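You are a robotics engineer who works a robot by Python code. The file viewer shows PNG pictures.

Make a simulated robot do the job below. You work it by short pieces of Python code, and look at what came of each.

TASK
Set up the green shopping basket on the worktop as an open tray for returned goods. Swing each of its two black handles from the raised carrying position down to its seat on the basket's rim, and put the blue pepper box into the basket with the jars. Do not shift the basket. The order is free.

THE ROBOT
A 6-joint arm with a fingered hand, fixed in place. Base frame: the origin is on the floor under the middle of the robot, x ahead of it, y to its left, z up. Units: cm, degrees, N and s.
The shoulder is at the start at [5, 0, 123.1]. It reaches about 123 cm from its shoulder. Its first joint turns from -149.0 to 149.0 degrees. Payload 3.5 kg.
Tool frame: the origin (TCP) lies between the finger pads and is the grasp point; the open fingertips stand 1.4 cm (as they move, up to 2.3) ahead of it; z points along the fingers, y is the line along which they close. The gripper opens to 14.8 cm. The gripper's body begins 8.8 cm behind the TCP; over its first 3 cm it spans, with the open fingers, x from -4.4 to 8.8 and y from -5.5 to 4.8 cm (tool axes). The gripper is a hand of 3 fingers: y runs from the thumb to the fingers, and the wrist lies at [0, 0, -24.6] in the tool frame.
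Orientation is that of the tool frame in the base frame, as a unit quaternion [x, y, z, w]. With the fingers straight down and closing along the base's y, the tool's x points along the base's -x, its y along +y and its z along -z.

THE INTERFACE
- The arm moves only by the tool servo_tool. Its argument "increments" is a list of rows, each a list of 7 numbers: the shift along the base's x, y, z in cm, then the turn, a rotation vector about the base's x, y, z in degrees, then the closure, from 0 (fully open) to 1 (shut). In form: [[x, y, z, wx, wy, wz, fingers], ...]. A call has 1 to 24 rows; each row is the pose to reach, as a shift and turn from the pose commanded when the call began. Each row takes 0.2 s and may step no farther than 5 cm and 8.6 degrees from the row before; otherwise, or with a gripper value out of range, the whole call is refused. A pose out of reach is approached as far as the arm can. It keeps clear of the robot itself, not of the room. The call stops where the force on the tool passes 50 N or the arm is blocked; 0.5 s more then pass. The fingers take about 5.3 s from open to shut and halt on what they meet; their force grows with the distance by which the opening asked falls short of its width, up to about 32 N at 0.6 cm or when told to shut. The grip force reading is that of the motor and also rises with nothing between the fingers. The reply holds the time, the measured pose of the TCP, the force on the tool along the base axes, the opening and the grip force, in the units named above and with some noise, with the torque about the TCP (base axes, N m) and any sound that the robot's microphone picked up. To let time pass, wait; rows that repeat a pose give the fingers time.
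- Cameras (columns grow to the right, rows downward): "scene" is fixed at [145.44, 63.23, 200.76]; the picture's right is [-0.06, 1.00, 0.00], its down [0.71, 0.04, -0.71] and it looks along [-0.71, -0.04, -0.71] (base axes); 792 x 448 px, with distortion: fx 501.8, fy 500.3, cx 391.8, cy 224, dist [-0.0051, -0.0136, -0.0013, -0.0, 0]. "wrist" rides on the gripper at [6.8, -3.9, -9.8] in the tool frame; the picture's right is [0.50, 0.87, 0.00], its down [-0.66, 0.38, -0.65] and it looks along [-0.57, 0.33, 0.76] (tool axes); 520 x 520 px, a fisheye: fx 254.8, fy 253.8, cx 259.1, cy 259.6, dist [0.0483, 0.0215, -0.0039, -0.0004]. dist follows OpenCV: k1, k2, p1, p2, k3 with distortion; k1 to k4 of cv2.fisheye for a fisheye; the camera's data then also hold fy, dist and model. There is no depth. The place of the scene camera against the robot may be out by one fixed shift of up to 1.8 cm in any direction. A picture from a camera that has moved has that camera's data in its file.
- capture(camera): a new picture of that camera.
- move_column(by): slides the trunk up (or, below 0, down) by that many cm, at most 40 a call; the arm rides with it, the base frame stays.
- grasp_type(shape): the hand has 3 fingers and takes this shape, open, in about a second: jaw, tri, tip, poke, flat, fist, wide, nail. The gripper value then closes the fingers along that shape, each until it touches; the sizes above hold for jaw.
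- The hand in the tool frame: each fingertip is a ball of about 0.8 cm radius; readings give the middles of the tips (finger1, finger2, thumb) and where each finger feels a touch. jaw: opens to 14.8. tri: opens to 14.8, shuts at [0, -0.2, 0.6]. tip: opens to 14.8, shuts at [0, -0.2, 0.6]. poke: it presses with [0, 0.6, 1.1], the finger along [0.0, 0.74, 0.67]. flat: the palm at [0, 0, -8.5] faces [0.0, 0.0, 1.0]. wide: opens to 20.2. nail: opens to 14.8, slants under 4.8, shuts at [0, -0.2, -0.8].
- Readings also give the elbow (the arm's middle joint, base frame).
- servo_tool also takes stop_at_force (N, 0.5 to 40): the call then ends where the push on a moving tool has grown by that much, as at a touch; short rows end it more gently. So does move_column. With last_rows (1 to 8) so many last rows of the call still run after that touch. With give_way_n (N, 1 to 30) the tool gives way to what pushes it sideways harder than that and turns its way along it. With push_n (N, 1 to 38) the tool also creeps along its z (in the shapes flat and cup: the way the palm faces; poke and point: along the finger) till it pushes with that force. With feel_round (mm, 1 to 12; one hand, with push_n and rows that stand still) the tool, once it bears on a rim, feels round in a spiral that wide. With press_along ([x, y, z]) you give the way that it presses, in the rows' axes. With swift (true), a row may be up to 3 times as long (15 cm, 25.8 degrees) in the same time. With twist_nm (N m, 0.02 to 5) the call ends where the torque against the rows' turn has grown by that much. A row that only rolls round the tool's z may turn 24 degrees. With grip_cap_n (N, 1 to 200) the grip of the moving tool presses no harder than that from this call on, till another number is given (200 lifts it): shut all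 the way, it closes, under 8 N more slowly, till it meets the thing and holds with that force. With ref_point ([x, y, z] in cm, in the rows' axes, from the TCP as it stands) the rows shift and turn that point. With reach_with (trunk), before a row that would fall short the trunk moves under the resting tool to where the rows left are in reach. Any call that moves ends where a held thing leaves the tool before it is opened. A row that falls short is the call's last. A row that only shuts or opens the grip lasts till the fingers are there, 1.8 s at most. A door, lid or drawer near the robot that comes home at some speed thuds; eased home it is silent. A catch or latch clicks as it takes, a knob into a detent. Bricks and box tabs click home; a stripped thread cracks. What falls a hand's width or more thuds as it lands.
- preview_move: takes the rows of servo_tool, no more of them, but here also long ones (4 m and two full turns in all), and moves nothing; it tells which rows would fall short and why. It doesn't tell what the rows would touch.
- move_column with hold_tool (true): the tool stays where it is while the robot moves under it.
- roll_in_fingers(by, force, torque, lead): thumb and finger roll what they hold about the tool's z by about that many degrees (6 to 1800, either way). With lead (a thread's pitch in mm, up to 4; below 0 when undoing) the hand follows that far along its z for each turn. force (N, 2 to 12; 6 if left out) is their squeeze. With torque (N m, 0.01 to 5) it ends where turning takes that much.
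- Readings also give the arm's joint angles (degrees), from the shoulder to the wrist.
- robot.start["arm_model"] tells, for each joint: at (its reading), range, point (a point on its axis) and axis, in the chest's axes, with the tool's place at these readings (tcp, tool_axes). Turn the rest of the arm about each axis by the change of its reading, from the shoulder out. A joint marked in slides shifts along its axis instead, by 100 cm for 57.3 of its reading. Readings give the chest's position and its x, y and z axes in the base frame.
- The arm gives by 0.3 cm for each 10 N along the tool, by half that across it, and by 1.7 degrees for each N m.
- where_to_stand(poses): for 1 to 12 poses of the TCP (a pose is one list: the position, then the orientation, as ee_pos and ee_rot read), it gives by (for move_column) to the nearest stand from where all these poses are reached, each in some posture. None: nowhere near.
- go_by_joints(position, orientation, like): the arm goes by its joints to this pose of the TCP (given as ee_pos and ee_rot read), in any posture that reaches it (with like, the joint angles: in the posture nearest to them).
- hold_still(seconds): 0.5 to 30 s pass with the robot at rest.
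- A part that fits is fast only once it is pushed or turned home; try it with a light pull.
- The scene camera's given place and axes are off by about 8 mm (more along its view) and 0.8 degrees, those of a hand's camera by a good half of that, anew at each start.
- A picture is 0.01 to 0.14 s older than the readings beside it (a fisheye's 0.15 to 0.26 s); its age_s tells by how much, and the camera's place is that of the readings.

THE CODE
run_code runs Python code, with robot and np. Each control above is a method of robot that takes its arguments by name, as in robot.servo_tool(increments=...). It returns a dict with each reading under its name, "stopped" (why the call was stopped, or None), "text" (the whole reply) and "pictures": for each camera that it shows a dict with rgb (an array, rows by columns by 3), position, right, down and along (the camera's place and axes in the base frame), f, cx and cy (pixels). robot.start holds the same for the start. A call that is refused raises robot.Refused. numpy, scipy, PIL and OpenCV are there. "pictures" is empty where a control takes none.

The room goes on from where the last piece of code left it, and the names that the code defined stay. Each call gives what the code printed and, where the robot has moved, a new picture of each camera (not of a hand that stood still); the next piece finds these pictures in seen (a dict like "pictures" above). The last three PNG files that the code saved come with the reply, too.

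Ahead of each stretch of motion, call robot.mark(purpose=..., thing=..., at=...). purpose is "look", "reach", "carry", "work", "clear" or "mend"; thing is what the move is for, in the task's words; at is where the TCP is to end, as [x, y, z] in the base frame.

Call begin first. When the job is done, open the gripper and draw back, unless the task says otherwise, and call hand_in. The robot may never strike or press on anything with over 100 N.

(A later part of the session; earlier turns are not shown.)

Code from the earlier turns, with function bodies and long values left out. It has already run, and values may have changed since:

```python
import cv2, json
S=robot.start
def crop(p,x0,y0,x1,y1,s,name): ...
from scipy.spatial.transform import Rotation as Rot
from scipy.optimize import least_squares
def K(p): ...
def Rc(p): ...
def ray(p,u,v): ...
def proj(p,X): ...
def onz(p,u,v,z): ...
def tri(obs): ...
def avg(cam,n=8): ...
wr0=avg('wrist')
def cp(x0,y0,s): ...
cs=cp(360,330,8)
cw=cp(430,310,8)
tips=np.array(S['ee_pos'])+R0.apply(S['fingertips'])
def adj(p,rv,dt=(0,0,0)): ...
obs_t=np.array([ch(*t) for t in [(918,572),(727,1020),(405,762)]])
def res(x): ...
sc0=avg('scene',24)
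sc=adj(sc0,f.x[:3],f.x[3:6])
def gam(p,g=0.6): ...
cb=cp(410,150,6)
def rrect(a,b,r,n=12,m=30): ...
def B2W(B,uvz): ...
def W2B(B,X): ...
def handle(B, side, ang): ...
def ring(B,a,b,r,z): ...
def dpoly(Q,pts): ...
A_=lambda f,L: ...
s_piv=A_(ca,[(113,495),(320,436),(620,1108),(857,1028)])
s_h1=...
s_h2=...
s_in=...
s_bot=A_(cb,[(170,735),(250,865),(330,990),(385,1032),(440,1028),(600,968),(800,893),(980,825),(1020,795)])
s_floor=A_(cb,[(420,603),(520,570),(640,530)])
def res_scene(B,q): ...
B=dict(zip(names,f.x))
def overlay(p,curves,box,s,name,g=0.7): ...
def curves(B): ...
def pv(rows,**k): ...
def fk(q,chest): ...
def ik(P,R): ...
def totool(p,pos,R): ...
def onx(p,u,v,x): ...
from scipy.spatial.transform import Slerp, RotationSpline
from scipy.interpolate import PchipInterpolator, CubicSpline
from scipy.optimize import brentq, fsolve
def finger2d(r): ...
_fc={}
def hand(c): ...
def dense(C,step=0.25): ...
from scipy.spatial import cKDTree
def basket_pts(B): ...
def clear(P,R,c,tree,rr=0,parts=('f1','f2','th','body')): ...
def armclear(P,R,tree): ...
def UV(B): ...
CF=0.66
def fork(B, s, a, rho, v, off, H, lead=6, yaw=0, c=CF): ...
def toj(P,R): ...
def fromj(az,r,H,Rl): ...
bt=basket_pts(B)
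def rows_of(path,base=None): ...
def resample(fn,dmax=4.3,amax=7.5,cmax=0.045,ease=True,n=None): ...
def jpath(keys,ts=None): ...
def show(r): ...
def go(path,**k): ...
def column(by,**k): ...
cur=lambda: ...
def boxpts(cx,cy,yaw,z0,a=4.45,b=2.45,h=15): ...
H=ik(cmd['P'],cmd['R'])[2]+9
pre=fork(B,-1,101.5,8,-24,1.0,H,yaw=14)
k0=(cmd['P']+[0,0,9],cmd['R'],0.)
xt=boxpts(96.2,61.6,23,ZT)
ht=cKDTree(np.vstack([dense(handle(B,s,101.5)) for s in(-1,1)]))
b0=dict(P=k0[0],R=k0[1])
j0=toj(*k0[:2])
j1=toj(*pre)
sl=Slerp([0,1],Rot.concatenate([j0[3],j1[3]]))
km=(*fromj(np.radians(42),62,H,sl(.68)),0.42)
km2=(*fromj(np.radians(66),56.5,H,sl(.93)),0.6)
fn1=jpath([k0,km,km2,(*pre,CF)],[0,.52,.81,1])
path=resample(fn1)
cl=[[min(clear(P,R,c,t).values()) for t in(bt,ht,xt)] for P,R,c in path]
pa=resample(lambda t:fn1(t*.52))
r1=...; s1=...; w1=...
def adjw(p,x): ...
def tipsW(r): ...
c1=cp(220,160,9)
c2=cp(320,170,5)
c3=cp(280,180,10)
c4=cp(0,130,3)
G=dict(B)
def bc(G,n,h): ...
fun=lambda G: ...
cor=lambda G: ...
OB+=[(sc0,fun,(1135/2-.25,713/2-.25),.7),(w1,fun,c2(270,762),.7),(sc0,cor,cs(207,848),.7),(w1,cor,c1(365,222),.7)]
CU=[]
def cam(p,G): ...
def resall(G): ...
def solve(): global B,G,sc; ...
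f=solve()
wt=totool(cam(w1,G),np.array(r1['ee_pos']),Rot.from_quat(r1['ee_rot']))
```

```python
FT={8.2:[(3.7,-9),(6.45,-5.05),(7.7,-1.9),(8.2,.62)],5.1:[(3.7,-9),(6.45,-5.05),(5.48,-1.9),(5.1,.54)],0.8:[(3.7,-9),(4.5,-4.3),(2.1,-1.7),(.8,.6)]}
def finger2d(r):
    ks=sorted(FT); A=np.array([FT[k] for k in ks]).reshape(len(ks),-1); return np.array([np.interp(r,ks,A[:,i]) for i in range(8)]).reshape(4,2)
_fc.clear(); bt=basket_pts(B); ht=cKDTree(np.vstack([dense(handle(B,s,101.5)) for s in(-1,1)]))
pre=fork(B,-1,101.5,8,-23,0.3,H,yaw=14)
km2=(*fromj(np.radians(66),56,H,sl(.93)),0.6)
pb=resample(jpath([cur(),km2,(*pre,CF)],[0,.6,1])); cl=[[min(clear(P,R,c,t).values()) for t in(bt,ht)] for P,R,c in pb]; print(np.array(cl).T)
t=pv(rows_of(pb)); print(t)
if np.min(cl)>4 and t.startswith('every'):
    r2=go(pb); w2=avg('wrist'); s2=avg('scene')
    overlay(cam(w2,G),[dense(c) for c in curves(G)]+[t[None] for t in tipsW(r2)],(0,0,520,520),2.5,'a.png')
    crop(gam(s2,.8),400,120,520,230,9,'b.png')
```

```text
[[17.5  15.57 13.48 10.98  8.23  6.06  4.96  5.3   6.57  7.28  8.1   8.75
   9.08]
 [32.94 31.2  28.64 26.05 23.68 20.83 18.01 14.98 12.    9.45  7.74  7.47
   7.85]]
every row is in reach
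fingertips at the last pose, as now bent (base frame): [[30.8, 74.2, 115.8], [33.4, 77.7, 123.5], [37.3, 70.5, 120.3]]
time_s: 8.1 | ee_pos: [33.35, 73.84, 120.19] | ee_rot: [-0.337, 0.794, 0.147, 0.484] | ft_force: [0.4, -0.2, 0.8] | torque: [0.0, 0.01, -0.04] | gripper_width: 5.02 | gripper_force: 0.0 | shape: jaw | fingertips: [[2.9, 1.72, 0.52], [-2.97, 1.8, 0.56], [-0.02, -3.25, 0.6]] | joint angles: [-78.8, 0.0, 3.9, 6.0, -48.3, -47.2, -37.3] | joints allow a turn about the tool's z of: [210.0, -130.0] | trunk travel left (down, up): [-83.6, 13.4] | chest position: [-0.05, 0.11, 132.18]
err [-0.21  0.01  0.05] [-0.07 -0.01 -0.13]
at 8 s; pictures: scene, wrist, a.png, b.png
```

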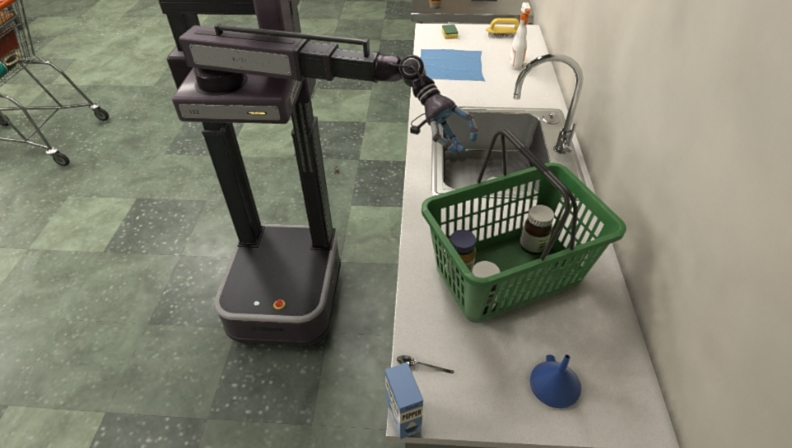

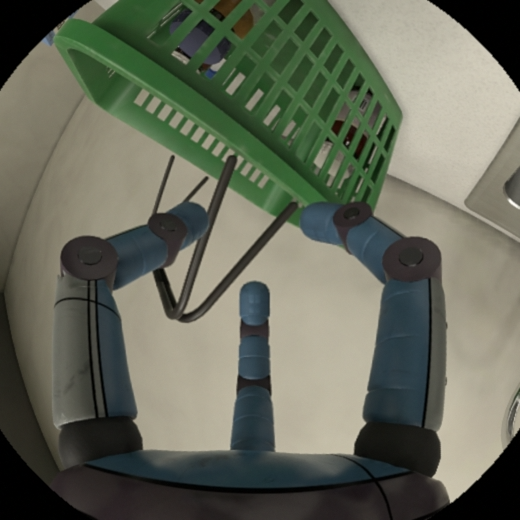

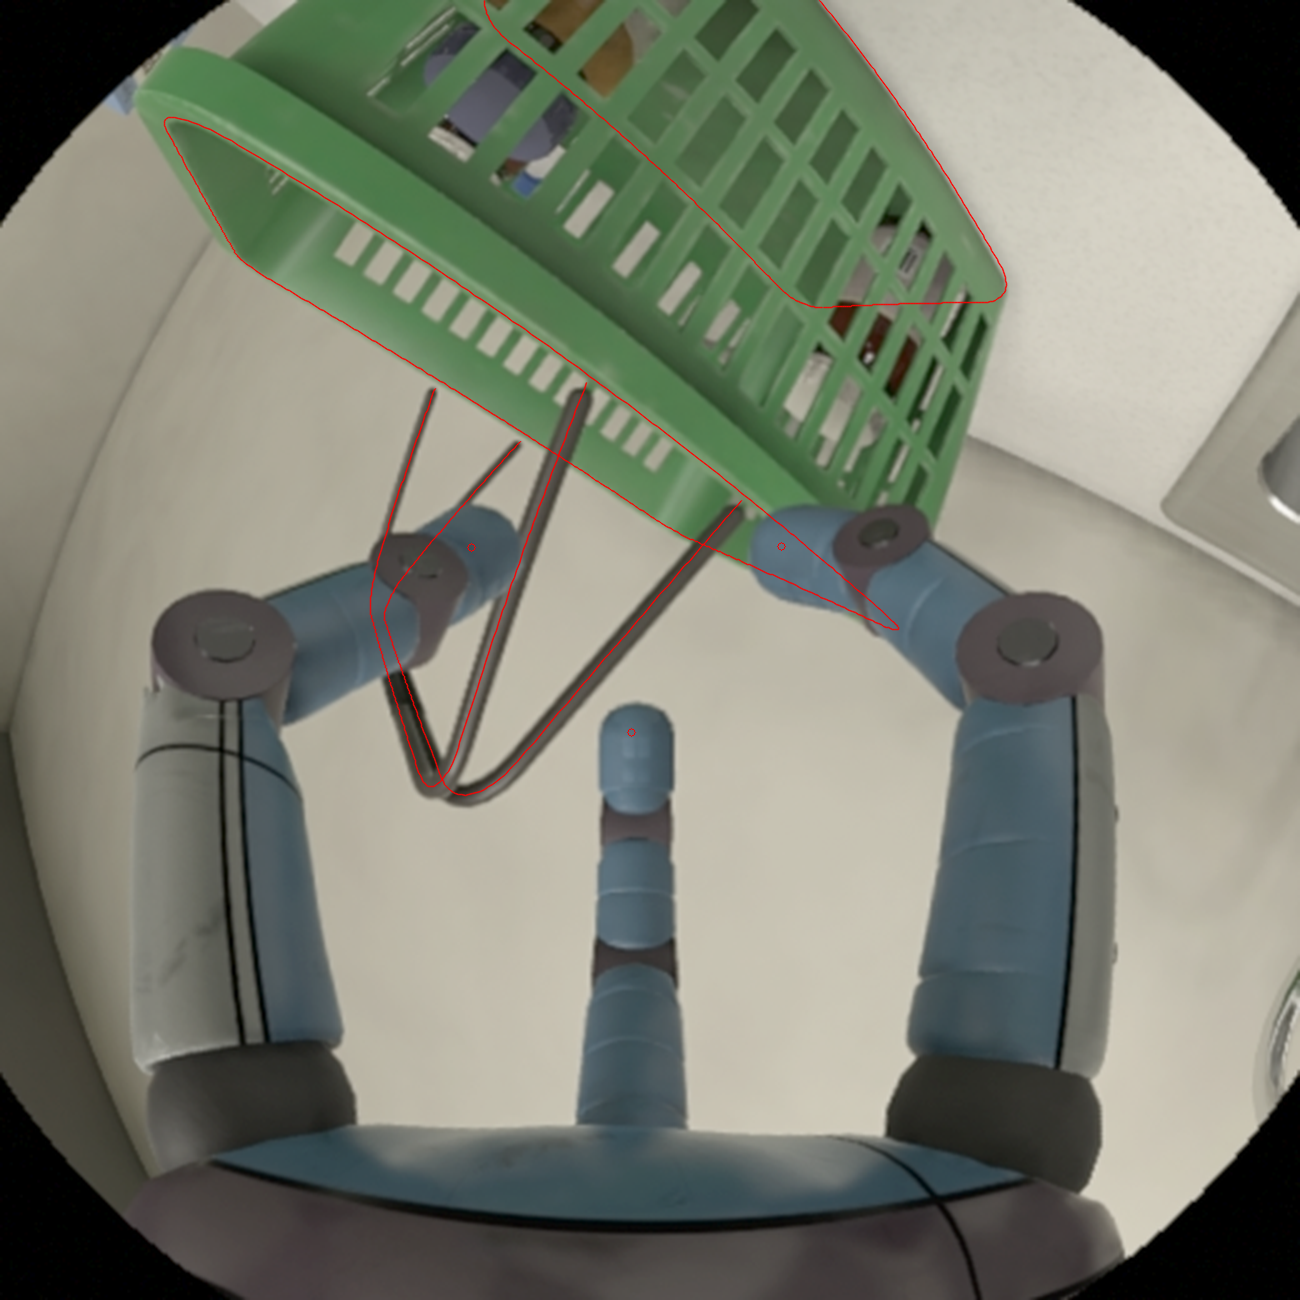

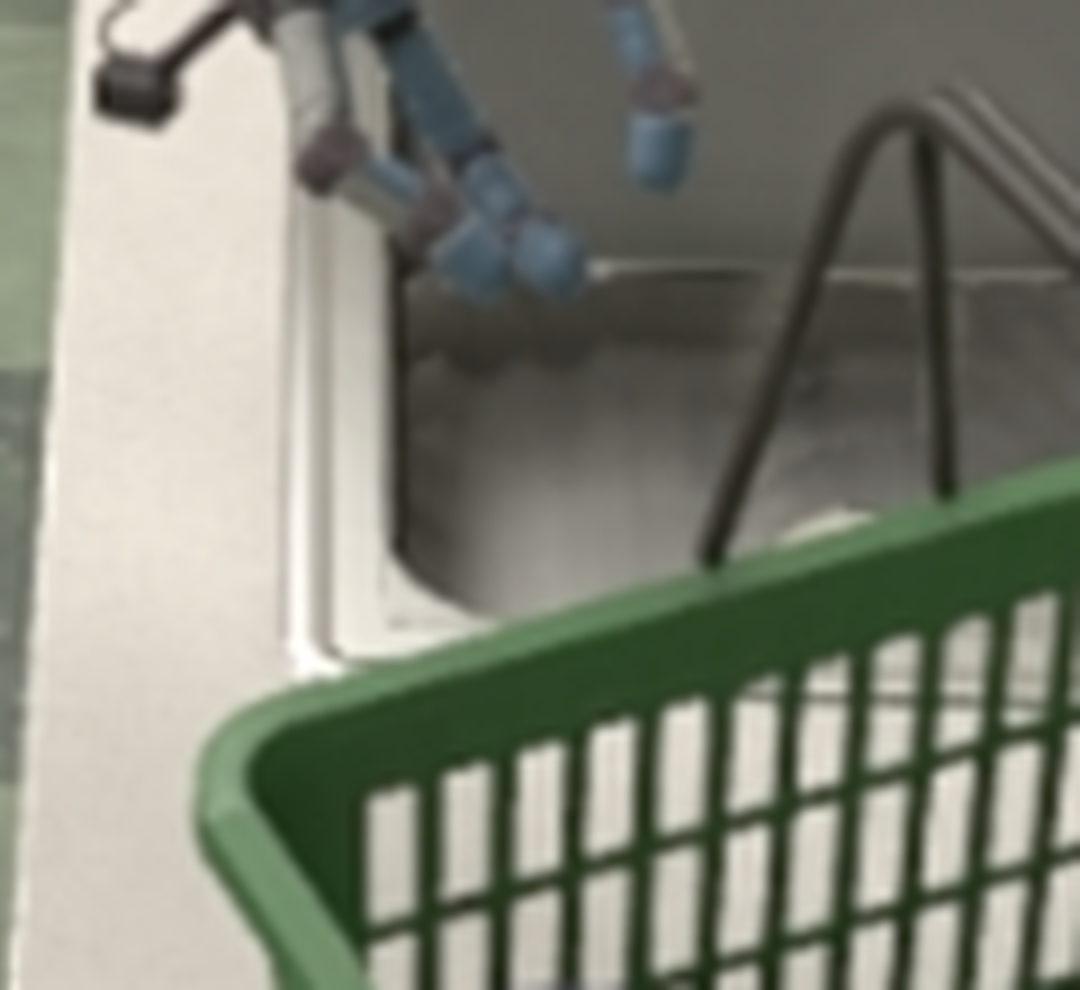

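```python
c5=cp(0,0,2.5); c6=cp(400,120,9)
CU+=[(w2,lambda G:dense(handle(G,-1,G['a1']),1),A_(c5,[(579,402),(556,470),(520,570),(480,690),(457,760),(434,790),(416,765),(392,685),(432,396),(410,462),(391,520)]),.7),
     (w2,lambda G:dense(handle(G,1,G['a2']),1),A_(c5,[(734,514),(680,578),(600,670),(520,762),(468,797),(516,447),(472,495)]),.7),
     (w2,lambda G:dense(ring(G,G['ia'],G['ib'],G['ir'],G['zr']),1),A_(c5,[(260,166),(350,222),(500,325),(650,430),(730,490),(200,188)]),1.2)]
for t,o in zip(tipsW(r2),[(555,265),(658,162),(482,270)]): OB.append((sc0,(lambda G,t=t:t),c6(*o),.9))
f=solve()
overlay(cam(w2,G),[dense(c) for c in curves(G)],(140,130,330,330),6,'a.png')
wt=totool(cam(w2,G),np.array(r2['ee_pos']),Rot.from_quat(r2['ee_rot'])); print(wt['position'])
for n,(u,v),x in [('mid',(224,640),1.1),('dist',(420,562),0.95),('tip',(478,548),0)]: print(n,onx(wt,*c5(u,v),x))
print('blue lid',W2B(G,tri([(sc,*cb(318,535)),(cam(w2,G),*c5(497,112))])[0]))
```

```text
cx=53.38(0.09) cy=88.53(0.10) yaw=116.04(0.15) zr=114.19(0.08) pu=3.99(0.04) hw=14.42(0.05) L=17.03(0.10) hr=3.68(0.21) a1=101.48(0.28) a2=101.84(0.30) ia=20.28(0.12) ib=13.73(0.09) ir=2.67(0.48) ba=17.42(0.20) bb=10.98(0.14) zt=91.16(0.12) xc=95.74(0.10) yc=61.47(0.10) xyaw=23.51(0.42) xa=4.42(0.04) xb=2.44(0.03) xh=14.87(0.09) h1=7.90(0.09) h2=12.59(0.09) fx=86.22(0.18) fy=96.19(0.18) fz=103.81(0.22) tx=100.21(0.16) ty=57.92(0.15) s0=0.02(0.17) w0=-0.02(0.18) s1=0.54(0.17) w1=0.15(0.11) s2=-0.16(0.09) w2=-0.07(0.07) s3=-1.32(0.29) w3=0.42(0.07) s4=-0.25(0.37) w4=-0.21(0.07) s5=-0.56(0.29) w5=0.50(0.08) 0.8773200034984068
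[ 6.97 -3.42 -9.4 ]
mid [ 1.1  -5.57 -4.57]
dist [ 0.95 -3.91 -1.62]
tip [ 0.   -3.13  0.71]
blue lid [[-11.82  -6.06 104.64]]
at 8 s; pictures: a.png
```

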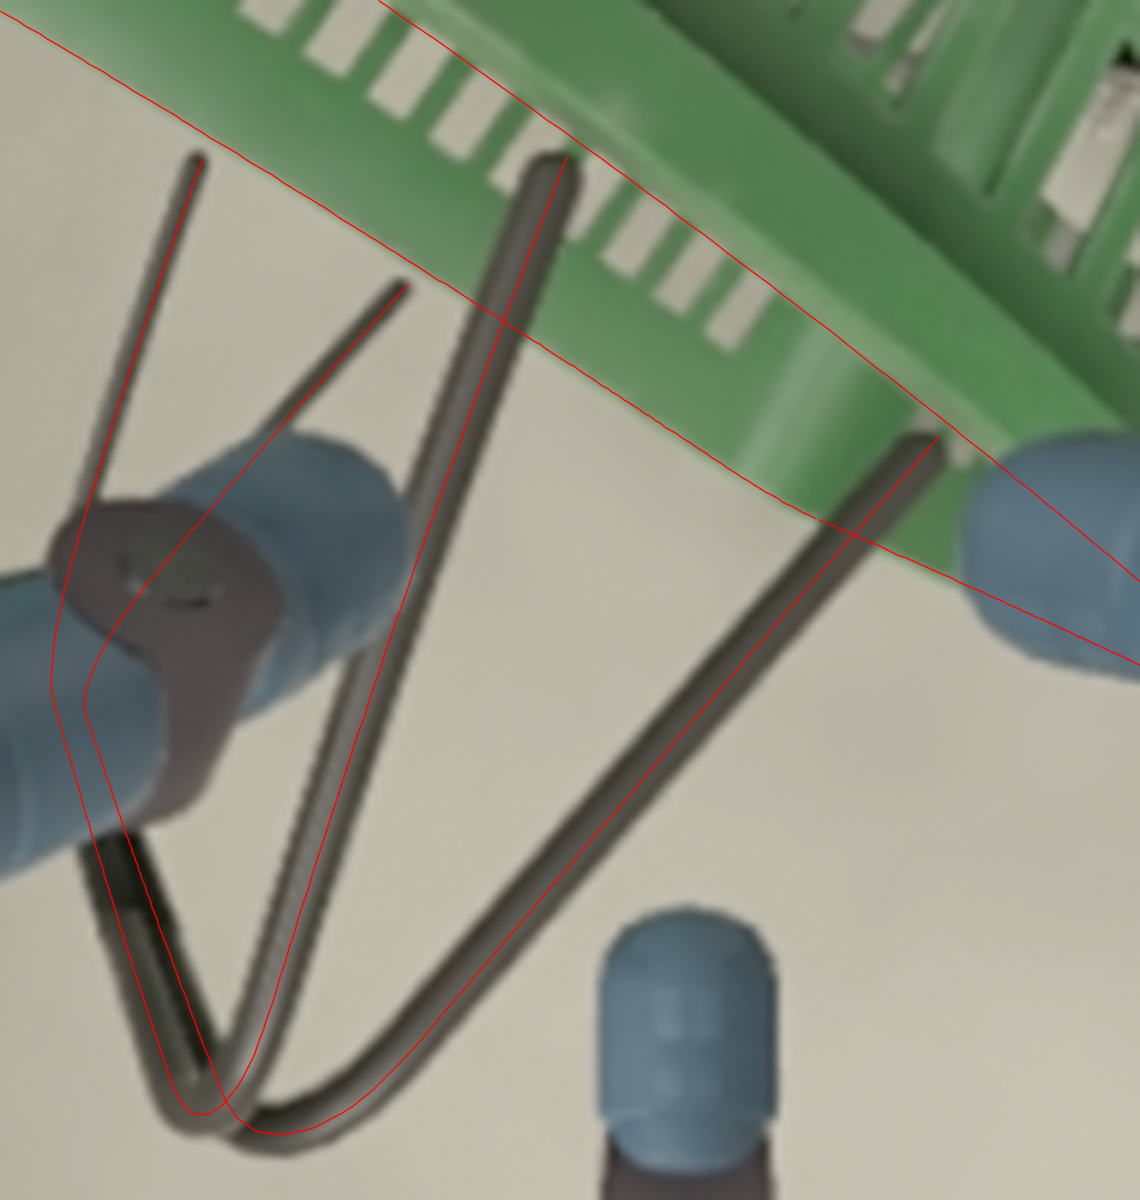

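```python
FT[3.3]=[(3.7,-9),(5.65,-4.65),(4.0,-1.72),(3.3,.58)]; _fc.clear()
Bp=dict(G); Bp.update(zr=G['zr']+.4,pu=3.92,L=16.63); bt=basket_pts(G)
def htree(s,a): return cKDTree(dense(handle(Bp,s,a),.1))
AS=[-5,0,12,25,42,60,85,101.6]
def sched(a,s):
    f=lambda v:float(PchipInterpolator(AS,v)(a))
    return dict(rho=f([11.5,11.5,11.5,11.4,11.1,10.5,9,7.8]),v=f([-14.4,-14.4,-14.3,-13.6,-11.9,-11.9,-12.4,-12.7]),lead=f([9,9,9,8,7,6,6,6]),yaw=f([4,4,4,4,6,9,13,14]))
def push(s,a,gap=0.):
    k=sched(a,s); t=htree(s,a)
    def g(off):
        P,R=fork(Bp,s,a,k['rho'],k['v'],off,H,lead=k['lead'],yaw=k['yaw'])
        return min((t.query(P+R.apply(hand(CF)[n][0]))[0]-hand(CF)[n][1]-.4).min() for n in('f1','f2'))
    off=3.0
    while g(off)>0 and off>-3: off-=.25
    off=brentq(g,off,off+.25)
    return (*fork(Bp,s,a,k['rho'],k['v'],off+gap,H,lead=k['lead'],yaw=k['yaw']),CF)
ent=push(-1,101.5,1.05)
pe=resample(jpath([cur(),ent]),dmax=1.8); hn=htree(-1,101.5); hf=htree(1,101.8)
for P,R,c in pe: print(W2B(G,P)[0],clear(P,R,c,bt),clear(P,R,c,hn,.4),min(clear(P,R,c,hf,.4).values()))
for a in (101.5,95,85,75,60,50,42,35,30,25,20,12,6,0):
    P,R,c=push(-1,a); print(a,W2B(G,P)[0],'thumb',W2B(G,P+R.apply([0,-3.3,.6]))[0],clear(P,R,c,bt),clear(P,R,c,htree(-1,a),.4))
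```

```text
[ -4.29 -23.57 120.13] {'f1': 9.37, 'f2': 9.94, 'th': 8.39, 'body': 16.04} {'f1': 9.23, 'f2': 6.68, 'th': 7.65, 'body': 13.62} 7.76
[ -3.9  -22.28 120.13] {'f1': 8.14, 'f2': 9.11, 'th': 7.44, 'body': 14.96} {'f1': 7.95, 'f2': 5.43, 'th': 6.34, 'body': 12.26} 6.44
[ -3.47 -20.74 120.11] {'f1': 6.7, 'f2': 8.28, 'th': 6.46, 'body': 13.7} {'f1': 6.46, 'f2': 3.99, 'th': 4.83, 'body': 10.67} 4.92
[ -3.08 -19.19 120.1 ] {'f1': 5.31, 'f2': 7.64, 'th': 5.68, 'body': 12.48} {'f1': 5.01, 'f2': 2.67, 'th': 3.39, 'body': 9.07} 3.46
[ -2.73 -17.63 120.09] {'f1': 4.01, 'f2': 7.25, 'th': 5.22, 'body': 11.21} {'f1': 3.63, 'f2': 1.59, 'th': 2.13, 'body': 7.47} 2.16
[ -2.41 -16.07 120.08] {'f1': 2.9, 'f2': 7.16, 'th': 5.12, 'body': 9.77} {'f1': 2.4, 'f2': 1.16, 'th': 1.33, 'body': 5.88} 1.27
[ -2.17 -14.74 120.07] {'f1': 2.29, 'f2': 7.14, 'th': 5.12, 'body': 8.57} {'f1': 1.62, 'f2': 1.06, 'th': 1.35, 'body': 4.53} 0.75
[ -2.06 -14.03 120.07] {'f1': 2.16, 'f2': 7.2, 'th': 5.21, 'body': 7.95} {'f1': 1.4, 'f2': 1.05, 'th': 1.64, 'body': 3.81} 0.31
101.5 [ -3.08 -14.01 120.26] thumb [ -6.1  -12.54 120.27] {'f1': 2.34, 'f2': 7.4, 'th': 5.41, 'body': 7.98} {'f1': 0.44, 'f2': 0.0, 'th': 2.51, 'body': 4.18}
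95 [ -3.67 -14.03 120.83] thumb [ -6.75 -12.76 120.49] {'f1': 3.05, 'f2': 8.22, 'th': 5.59, 'body': 8.28} {'f1': 0.46, 'f2': 0.0, 'th': 2.51, 'body': 4.14}
85 [ -4.79 -14.05 121.49] thumb [ -7.88 -13.08 120.61] {'f1': 4.04, 'f2': 9.19, 'th': 5.66, 'body': 8.72} {'f1': 0.46, 'f2': -0.0, 'th': 2.51, 'body': 4.07}
75 [ -6.13 -13.97 121.87] thumb [ -9.1  -13.36 120.44] {'f1': 4.85, 'f2': 9.75, 'th': 5.47, 'body': 9.06} {'f1': 0.42, 'f2': -0.0, 'th': 2.55, 'body': 3.96}
60 [ -8.34 -13.91 121.71] thumb [-10.89 -13.86 119.54] {'f1': 5.45, 'f2': 9.6, 'th': 4.56, 'body': 9.45} {'f1': 0.37, 'f2': -0.0, 'th': 2.61, 'body': 3.9}
50 [ -9.66 -13.98 121.09] thumb [-11.78 -14.33 118.51] {'f1': 5.4, 'f2': 8.77, 'th': 3.53, 'body': 9.58} {'f1': 0.42, 'f2': 0.0, 'th': 2.57, 'body': 4.03}
42 [-10.59 -13.98 120.32] thumb [-12.3  -14.66 117.51] {'f1': 5.08, 'f2': 7.75, 'th': 2.54, 'body': 9.16} {'f1': 0.47, 'f2': 0.0, 'th': 2.55, 'body': 4.12}
35 [-11.11 -14.44 119.71] thumb [-12.45 -15.35 116.78] {'f1': 4.83, 'f2': 6.81, 'th': 1.8, 'body': 9.1} {'f1': 0.59, 'f2': 0.0, 'th': 2.36, 'body': 4.79}
30 [-11.34 -15.03 119.4 ] thumb [-12.4  -16.07 116.4 ] {'f1': 4.73, 'f2': 6.23, 'th': 1.61, 'body': 9.3} {'f1': 0.84, 'f2': 0.0, 'th': 2.26, 'body': 5.62}
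25 [-11.56 -15.48 119.05] thumb [-12.35 -16.64 116.  ] {'f1': 4.6, 'f2': 5.65, 'th': 1.57, 'body': 9.4} {'f1': 1.12, 'f2': 0.0, 'th': 2.27, 'body': 6.3}
20 [-11.8  -15.75 118.59] thumb [-12.32 -17.02 115.53] {'f1': 4.35, 'f2': 4.97, 'th': 1.54, 'body': 9.31} {'f1': 1.29, 'f2': -0.0, 'th': 2.34, 'body': 6.76}
12 [-12.16 -15.98 117.56] thumb [-12.27 -17.45 114.54] {'f1': 3.57, 'f2': 3.57, 'th': 1.57, 'body': 8.84} {'f1': 1.21, 'f2': 0.0, 'th': 2.55, 'body': 7.16}
6 [-12.34 -15.95 116.65] thumb [-12.17 -17.57 113.72] {'f1': 2.77, 'f2': 2.4, 'th': 1.67, 'body': 8.24} {'f1': 0.98, 'f2': -0.0, 'th': 2.62, 'body': 7.2}
0 [-12.41 -15.86 115.7 ] thumb [-12.   -17.62 112.88] {'f1': 1.91, 'f2': 1.2, 'th': 1.72, 'body': 7.55} {'f1': 0.71, 'f2': 0.0, 'th': 2.65, 'body': 7.14}
at 8 s; pictures: none, as the robot has not moved
```

```python
def sched(a,s):
    f=lambda v:float(PchipInterpolator(AS,v)(a))
    return dict(rho=f([11.5,11.5,11.5,11.4,11.1,10.5,9,7.8]),v=f([-14.4,-14.4,-14.25,-13.5,-11.9,-11.9,-12.6,-13.0]),lead=f([9,9,9,8,7,6,6,6]),yaw=f([4,4,4,4,6,9,13,14]))
ent=push(-1,101.5,0.6)
mid=(*fork(Bp,-1,101.5,7.8,-16.5,1.5,H,yaw=14),CF)
pe=resample(jpath([cur(),mid,ent],[0,.65,1]),dmax=1.8)
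cl=np.array([[min(clear(P,R,c,t,rr).values()) for t,rr in((bt,0),(hn,.4),(hf,.4))] for P,R,c in pe]); print(cl.T)
if cl.min()>.5:
    r3=go(pe); w3=avg('wrist',3)
    robot.mark(purpose='work',thing='near black handle',at=[float(v) for v in push(-1,0)[0]])
    ps=[push(-1,a) for a in np.linspace(100,60,11)]
    t=pv(rows_of(ps)); print(t)
    if t.startswith('every') and not r3['stopped']:
        r4=go(ps,stop_at_force=4); w4=avg('wrist',4); s4=avg('scene')
        overlay(cam(w4,G),[dense(handle(Bp,-1,60)),dense(handle(Bp,1,101.8)),dense(curves(G)[2])],(0,0,520,520),2,'a.png')
        overlay(cam(s4,G),[handle(Bp,-1,60),handle(Bp,1,101.8),curves(G)[2]],(400,110,650,340),4,'b.png')
```

```text
[[8.42 7.54 6.63 5.47 4.22 3.13 2.47 2.28]
 [6.69 5.44 3.99 2.6  1.37 0.67 0.61 0.58]
 [7.8  6.57 5.15 3.81 2.63 1.8  1.28 0.88]]
time_s: 10.3 | ee_pos: [41.49, 80.0, 120.01] | ee_rot: [-0.338, 0.794, 0.149, 0.483] | ft_force: [0.1, -0.7, -0.7] | torque: [0.03, -0.01, 0.0] | gripper_width: 5.02 | gripper_force: 0.0 | shape: jaw | fingertips: [[2.9, 1.72, 0.52], [-2.85, 1.65, 0.55], [-0.02, -3.25, 0.6]] | touch: [-, [-4.69, 3.28, -1.51], -] | joint angles: [-73.1, 0.0, 6.2, 8.2, -44.1, -43.0, -43.0] | joints allow a turn about the tool's z of: [210.0, -130.0] | trunk travel left (down, up): [-83.6, 13.4] | chest position: [-0.06, 0.13, 132.2]
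err [-0.15  0.05 -0.15] [-0.02  0.18  0.11]
every row is in reach
fingertips at the last pose, as now bent (base frame): [[42.6, 77.5, 120.5], [46.4, 75.6, 124.4], [45.6, 72.7, 119.5]]
time_s: 13.3 | ee_pos: [44.57, 75.08, 121.77] | ee_rot: [0.037, 0.844, 0.325, 0.426] | ft_force: [0.6, -0.7, 0.1] | torque: [-0.01, -0.03, 0.0] | gripper_width: 5.08 | gripper_force: 0.2 | shape: jaw | fingertips: [[2.9, 1.72, 0.52], [-2.85, 1.65, 0.55], [-0.02, -3.25, 0.6]] | joint angles: [-71.2, 0.0, 5.3, 7.3, -51.6, -43.2, 9.8] | joints allow a turn about the tool's z of: [160.0, -180.0] | trunk travel left (down, up): [-83.6, 13.4] | chest position: [-0.05, 0.13, 132.2]
err [0.03 0.15 0.06] [-0.15  0.11 -0.18]
at 13 s; pictures: scene, wrist, a.png, b.png
```

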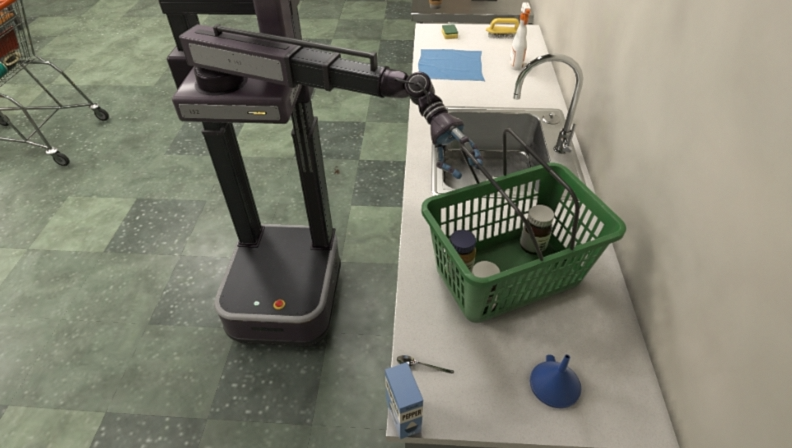

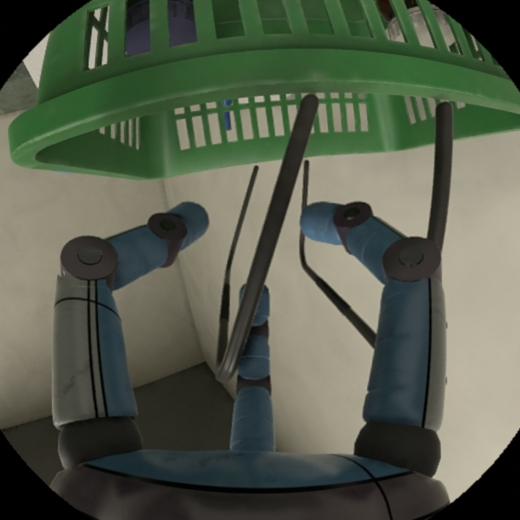

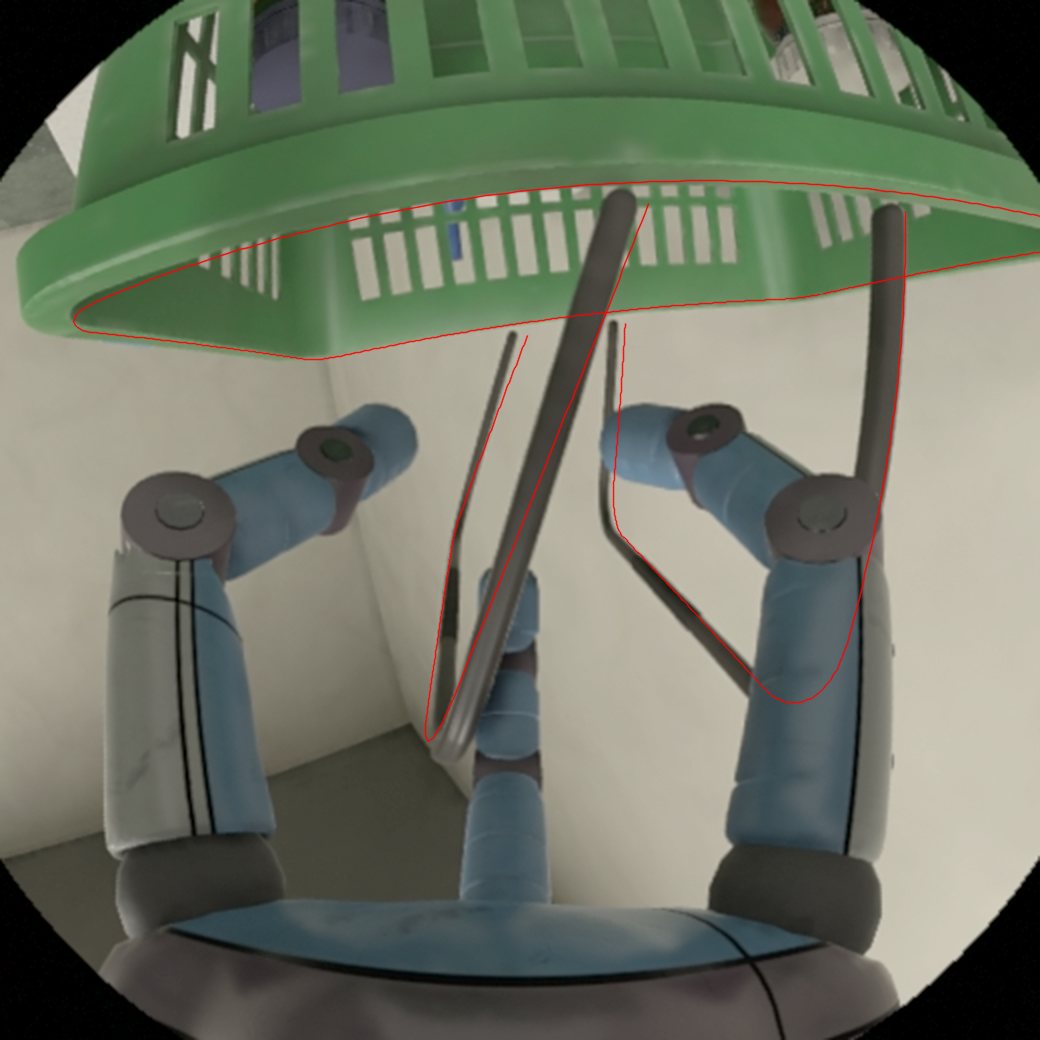

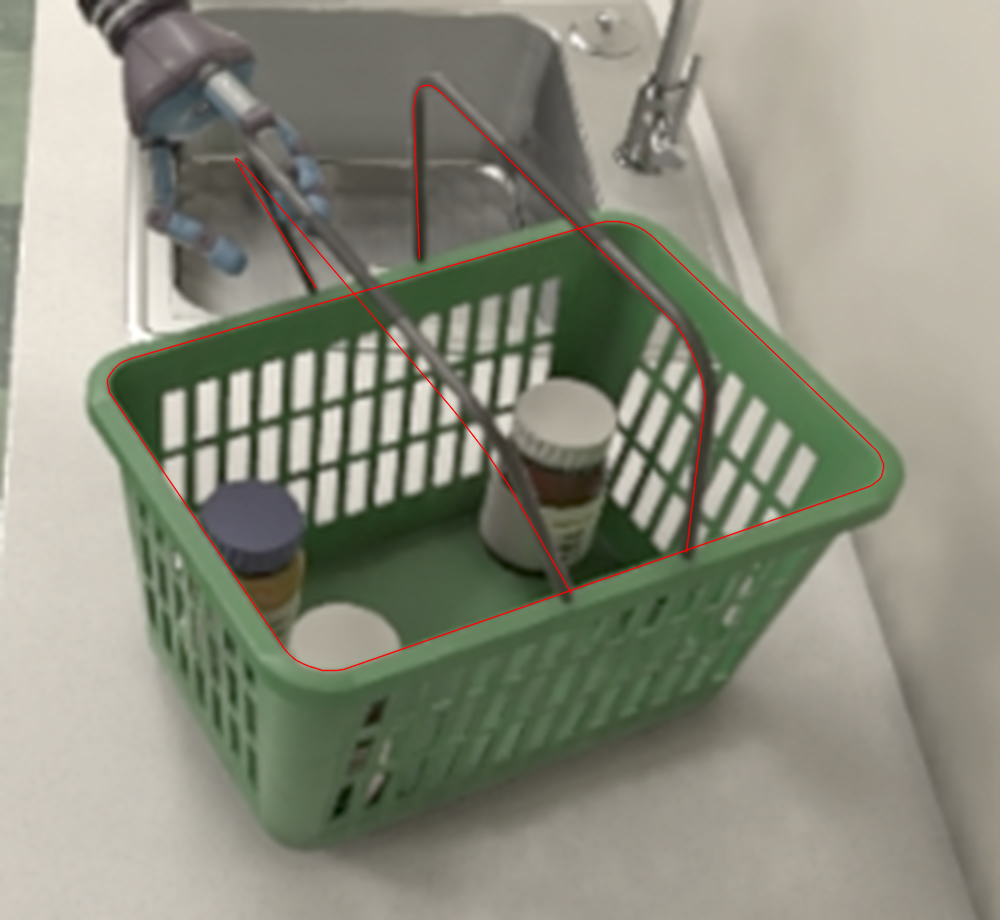

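```python
def shift(a,b,box):
    x0,y0,x1,y1=box; A=cv2.cvtColor(a['rgb'][y0:y1,x0:x1],cv2.COLOR_RGB2GRAY).astype(np.float32); Bq=cv2.cvtColor(b['rgb'][y0:y1,x0:x1],cv2.COLOR_RGB2GRAY).astype(np.float32)
    M=np.eye(2,3,dtype=np.float32); return cv2.findTransformECC(A,Bq,M,cv2.MOTION_TRANSLATION)[1][:,2]
def bshift(s): print('basket shift px',[shift(sc0,s,b) for b in[(600,210,632,248),(450,280,500,328),(417,200,440,240)]])
bshift(s2); bshift(s4)
print(w3['age_s'],w4['age_s'])
overlay(cam(w3,G),[dense(handle(Bp,-1,101.5)),dense(handle(Bp,1,101.8)),dense(curves(G)[2])],(0,0,520,520),2,'a.png')
for w,r in((wr0,S),(w1,r1),(w2,r2),(w3,r3),(w4,r4)):
    t=totool(w,np.array(r['ee_pos']),Rot.from_quat(r['ee_rot'])); P,R=fk(r['joint angles'],np.array(r['chest position'])); print(t['position'],t['along'],P-r['ee_pos'],np.degrees((R*Rot.from_quat(r['ee_rot']).inv()).as_rotvec()))
```

```text
basket shift px [array([-0.1 , -0.01], dtype=float32), array([ 0.05, -0.2 ], dtype=float32), array([-0.  ,  0.01], dtype=float32)]
basket shift px [array([-0.13,  0.04], dtype=float32), array([ 0.03, -0.23], dtype=float32), array([-0.03,  0.  ], dtype=float32)]
0.198 0.192
[ 6.94 -4.03 -9.66] [-0.57  0.33  0.76] [-0.09 -0.07  0.  ] [0.   0.01 0.11]
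[ 6.84 -4.11 -9.93] [-0.57  0.32  0.76] [-0.18  0.11  0.11] [-0.01  0.02 -0.02]
[ 6.91 -3.86 -9.91] [-0.57  0.33  0.76] [-0.05  0.13  0.01] [ 0.01 -0.01  0.03]
[ 6.8  -3.94 -9.96] [-0.57  0.33  0.76] [-0.07  0.06  0.17] [-0.05  0.   -0.06]
[ 6.96 -4.16 -9.91] [-0.57  0.33  0.75] [-0.11  0.21 -0.01] [ 0.02 -0.08  0.03]
at 13 s; pictures: a.png
```

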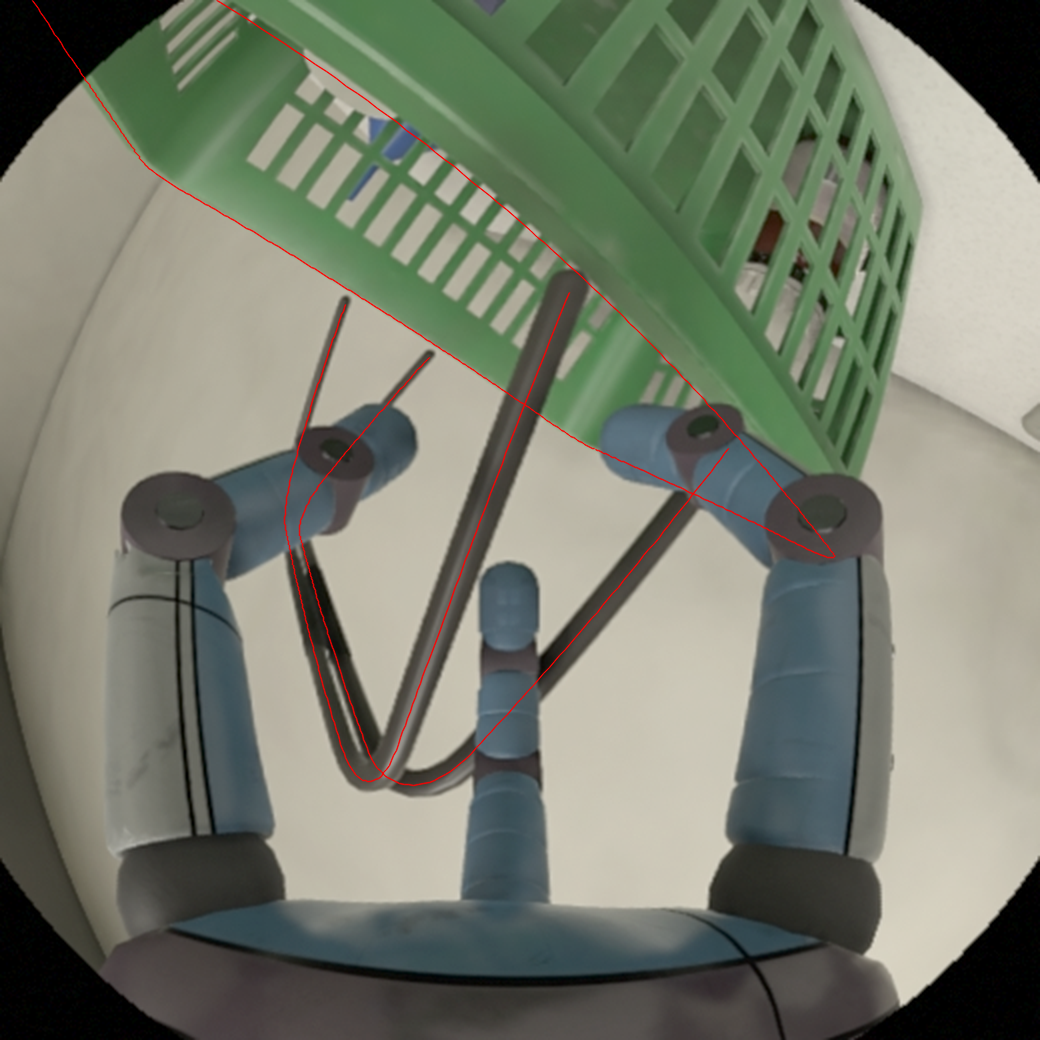

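```python
ang=[57.5]+list(np.arange(54,9,-4.))+[7,4.5,2.7,1.2,0,-1]
ps=[push(-1,a) for a in ang]
t=pv(rows_of(ps)); print(t)
def fitang(p,s,rng):
    g=cv2.GaussianBlur(p['rgb'].astype(np.float32)[:,:,1],(0,0),.8); q=cam(p,G); best=[]
    for a in rng:
        Q=proj(q,dense(handle(Bp,s,a),.3)).astype(np.float32); best.append(cv2.remap(g,Q[None,:,0],Q[None,:,1],cv2.INTER_LINEAR).mean())
    return rng[int(np.argmin(best))]
if t.startswith('every'):
    r5=go(ps,stop_at_force=3); w5=avg('wrist',4); s5=avg('scene'); bshift(s5); print(fitang(s5,-1,np.arange(-5,30,.5)))
    overlay(cam(w5,G),[dense(handle(Bp,-1,0)),dense(handle(Bp,1,100)),dense(curves(G)[2])],(0,0,520,520),2,'a.png')
    overlay(cam(s5,G),[handle(Bp,1,100)],(400,110,650,340),4,'b.png')
```

```text
every row is in reach
fingertips at the last pose, as now bent (base frame): [[44.8, 73.6, 116.8], [47.1, 68.3, 115.9], [42.7, 70.1, 112.7]]
time_s: 17.7 | ee_pos: [44.53, 70.24, 115.64] | ee_rot: [0.524, 0.75, 0.366, 0.17] | ft_force: [0.2, 0.5, 0.1] | torque: [0.01, -0.02, -0.01] | gripper_width: 5.08 | gripper_force: 0.1 | shape: jaw | fingertips: [[2.9, 1.72, 0.52], [-2.85, 1.65, 0.55], [-0.02, -3.25, 0.6]] | joint angles: [-68.7, 0.0, 5.3, 7.2, -34.2, -54.7, 59.7] | joints allow a turn about the tool's z of: [110.0, -230.0] | trunk travel left (down, up): [-83.6, 13.4] | chest position: [-0.06, 0.13, 132.2]
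err [-0.07 -0.19  0.1 ] [-0.01 -0.05  0.14]
basket shift px [array([-0.14,  0.03], dtype=float32), array([ 0.05, -0.04], dtype=float32), array([-0.13, -0.37], dtype=float32)]
-3.5
at 18 s; pictures: scene, wrist, a.png, b.png
```

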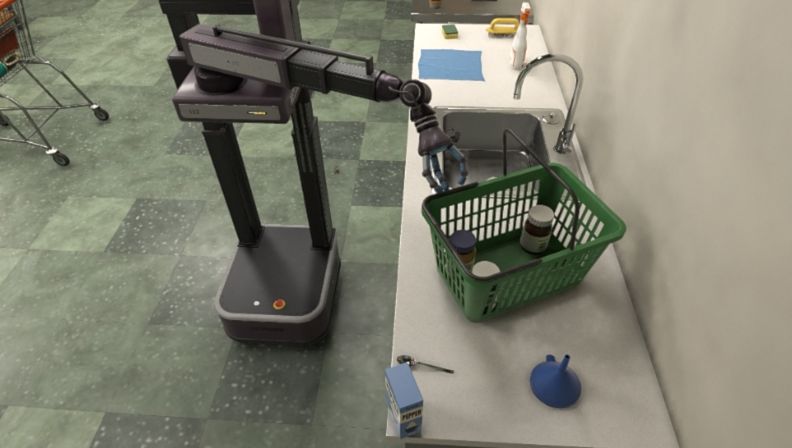

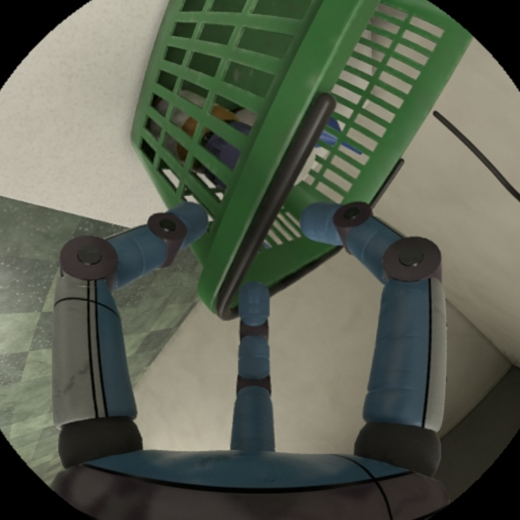

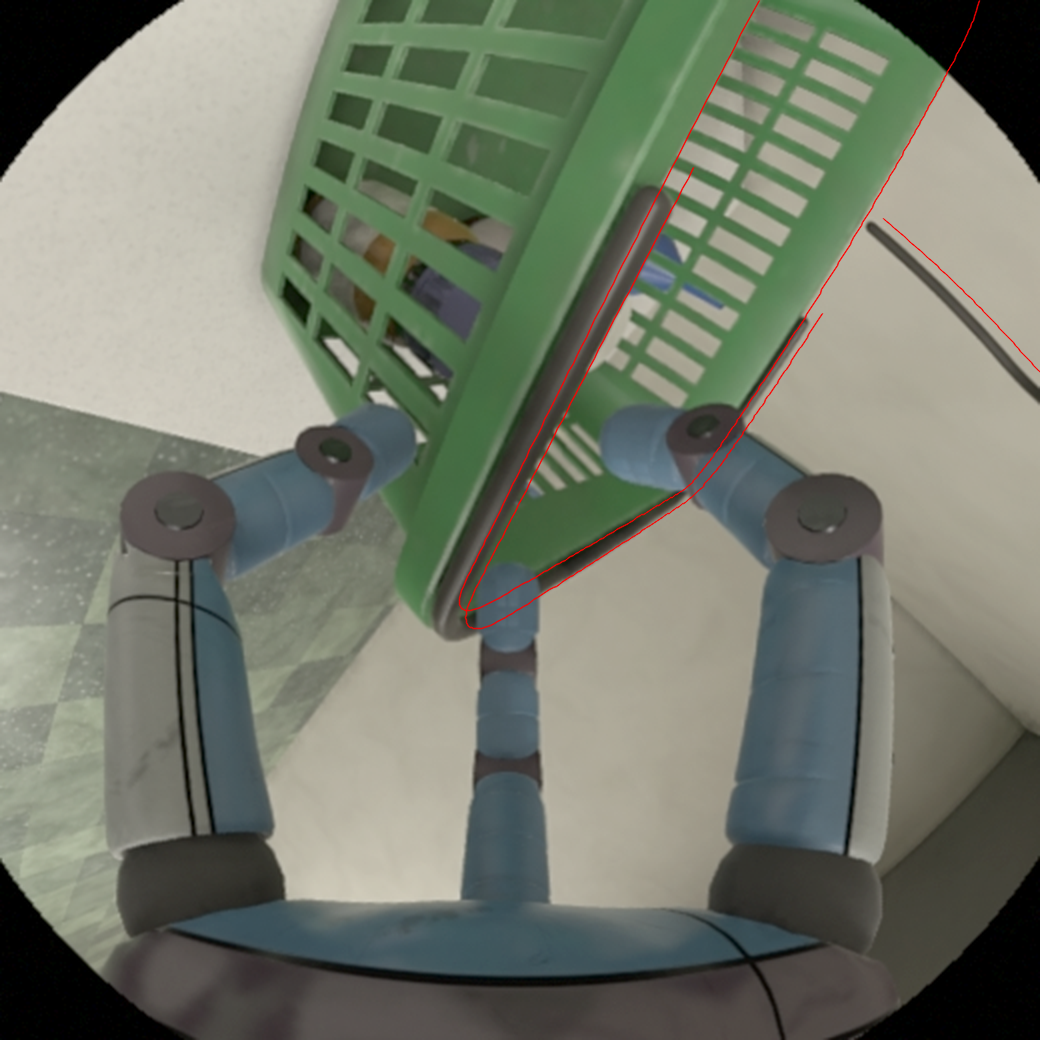

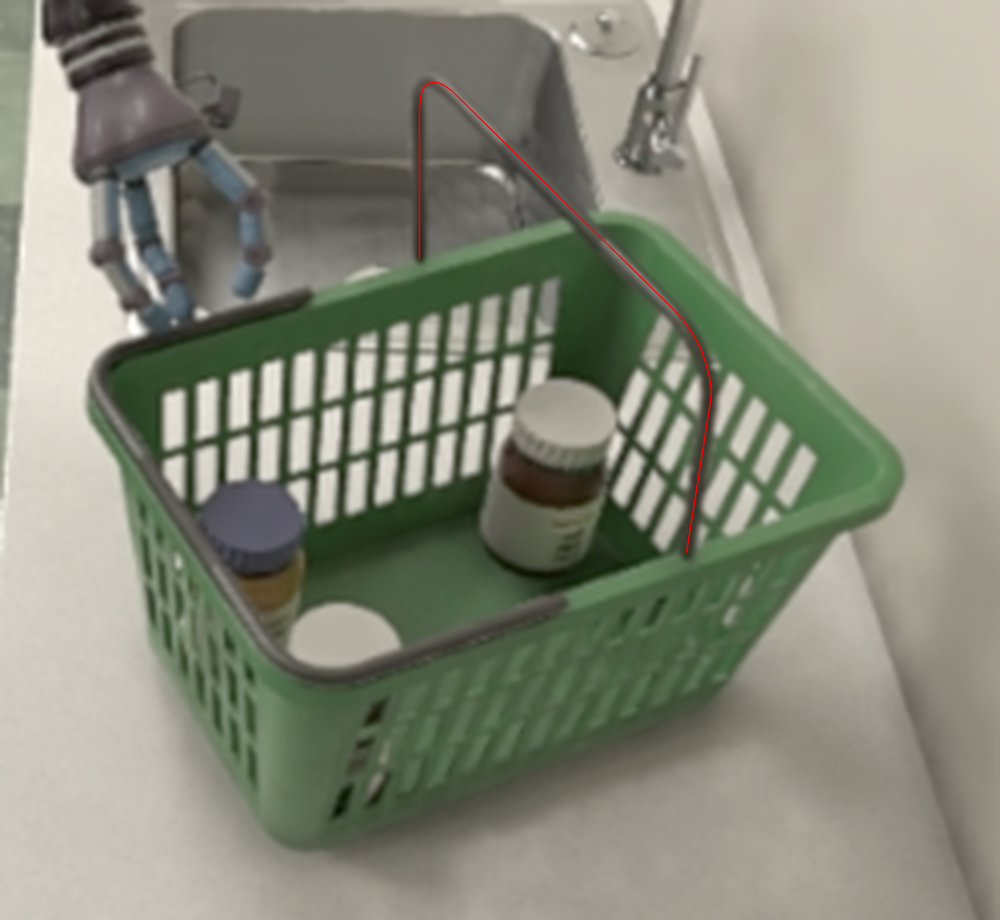

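```python
def handle(B,side,ang):
    w,L,r=B['hw'],B['L'],B['hr']; P=[[0,-w]]
    for t in np.radians(np.linspace(0,90,8)): P.append([L-r+r*np.sin(t),-w+r-r*np.cos(t)])
    P=P+[[a,-b] for a,b in P[::-1]]; P=np.array(P); a=np.radians(ang)
    return B2W(B,np.c_[side*(B['pu']+P[:,0]*np.cos(a)),P[:,1],B['zr']+B.get('ph',.4)+P[:,0]*np.sin(a)])
def piv(G,s,sv): return B2W(G,[s*G['pu'],sv*G['hw'],G['zr']+G['ph']])[0]
def res_scene(B,q):
    r=list(.6*(proj(q,[piv(B,-1,-1),piv(B,1,-1),piv(B,-1,1),piv(B,1,1)])-s_piv).ravel())
    r+=dpoly(proj(q,handle(B,-1,B['a1'])),s_h1)+dpoly(proj(q,handle(B,1,B['a2'])),s_h2)
    r+=dpoly(proj(q,ring(B,B['ia'],B['ib'],B['ir'],B['zr'])),s_in)
    r+=list(0.5*np.array(dpoly(proj(q,ring(B,B['ba'],B['bb'],3,B['zt'])),s_bot)))
    r+=list(0.5*np.array(dpoly(proj(q,ring(B,B['ba']-.3,B['bb']-.3,3,B['zt']+.4)),s_floor)))
    return r
G.update(ph=.6,a4=63.,a5=0.,a6=100.)
c7=cp(0,0,2)
for p,L in[(w3,[(-1,-1,568,288),(-1,1,345,301),(1,1,429,355)]),(w4,[(-1,-1,621,203),(1,-1,888,217),(-1,1,513,335),(1,1,613,324)]),(w5,[(-1,-1,653,203),(-1,1,803,323),(1,1,872,227)]),(w2,[(-1,-1,464,319),(-1,1,346,314),(1,1,414,356)])]:
    for s,sv,X,Y in L: OB.append((p,(lambda G,s=s,sv=sv:piv(G,s,sv)),c7(X,Y),1.5 if sv<0 else .8))
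CU+=[(w5,lambda G:dense(handle(G,-1,G['a5']),1),A_(c7,[(620,265),(575,358),(530,445),(490,520),(455,590),(452,630),(590,556),(660,511),(778,360),(752,398)]),1.),
     (w5,lambda G:dense(handle(G,1,G['a6']),1),A_(c7,[(940,288),(1030,386)]),1.),
     (w4,lambda G:dense(handle(G,-1,G['a4']),1),A_(c7,[(586,320),(548,440),(510,560),(472,690),(494,405),(468,495),(451,600)]),1.),
     (w5,lambda G:dense(ring(G,G['ia']+.7,G['ib']+.7,G['ir']+.7,G['zr']),1),A_(c7,[(940,82),(900,157),(830,272)]),1.),
     (w4,lambda G:dense(ring(G,G['ia']+.7,G['ib']+.7,G['ir']+.7,G['zr']),1),A_(c7,[(400,344),(500,327),(700,305),(200,347)]),1.)]
f=solve()
overlay(cam(w5,G),[dense(handle(G,-1,G['a5'])),dense(handle(G,1,G['a6']))],(190,70,450,330),4.5,'a.png')
crop(gam(w5,.7),190,70,450,330,4.5,'b.png')
overlay(cam(w4,G),[dense(handle(G,-1,G['a4'])),dense(handle(G,1,G['a6']))],(0,0,520,520),2,'c.png')
print(f.fun[:2*len(OB)].reshape(-1,2).T)
```

```text
cx=53.51(0.07) cy=88.10(0.07) yaw=115.51(0.12) zr=113.85(0.06) pu=3.99(0.03) hw=14.44(0.05) L=16.79(0.10) hr=3.65(0.20) a1=101.98(0.25) a2=101.88(0.28) ia=20.18(0.10) ib=13.69(0.08) ir=2.88(0.38) ba=17.29(0.20) bb=10.94(0.14) zt=91.02(0.10) xc=95.51(0.09) yc=61.02(0.07) xyaw=23.37(0.44) xa=4.43(0.04) xb=2.43(0.03) xh=14.84(0.09) h1=7.89(0.09) h2=12.59(0.09) fx=86.17(0.17) fy=95.70(0.17) fz=103.60(0.20) tx=99.98(0.16) ty=57.43(0.14) s0=0.06(0.17) w0=-0.31(0.11) s1=0.39(0.16) w1=0.45(0.10) s2=-0.34(0.10) w2=-0.09(0.07) s3=-1.73(0.29) w3=0.54(0.05) s4=-0.87(0.35) w4=-0.33(0.08) s5=-0.97(0.27) w5=0.07(0.07) ph=0.78(0.05) a4=63.40(0.28) a5=-1.24(0.30) a6=100.79(0.59) 1.1444816886619795
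[[-0.93 -0.55  0.31  0.12 -1.18 -0.34 -0.63 -0.01  0.27 -1.15 -0.79 -0.4
  -0.74 -0.53  0.53 -0.14 -0.36 -0.51 -0.36  0.12 -0.01  1.46  0.02  1.51
  -0.83  0.34  1.15 -0.26  0.35 -0.31 -0.22 -0.13 -0.23  0.69  1.4   1.43
   1.76 -2.49 -0.72  1.21 -1.02  0.62  1.05  0.63  0.28  1.16 -1.43 -0.79
   0.38  1.35  0.35  4.21  3.24  2.37  5.37 -1.14 -0.02 -0.52  0.14]
 [-0.04 -0.28  1.08 -0.52  0.4   0.43 -0.35 -0.86 -1.17 -1.81  0.4  -0.15
   0.25 -0.74 -0.16 -0.01 -0.06  0.07 -0.12  0.32 -0.72  1.06 -0.03  2.42
   0.76  1.35 -0.83  0.47  0.53 -0.27  0.82  1.86  2.08  2.39 -0.16  0.28
   0.3   2.68  0.36  3.53  1.73  0.03  2.67  0.09  0.18 -0.01 -1.   -0.46
  -0.61  0.68 -2.32  0.51 -0.59 -3.08 -0.6  -0.33 -0.47 -0.42 -0.17]]
at 18 s; pictures: a.png, b.png, c.png
```

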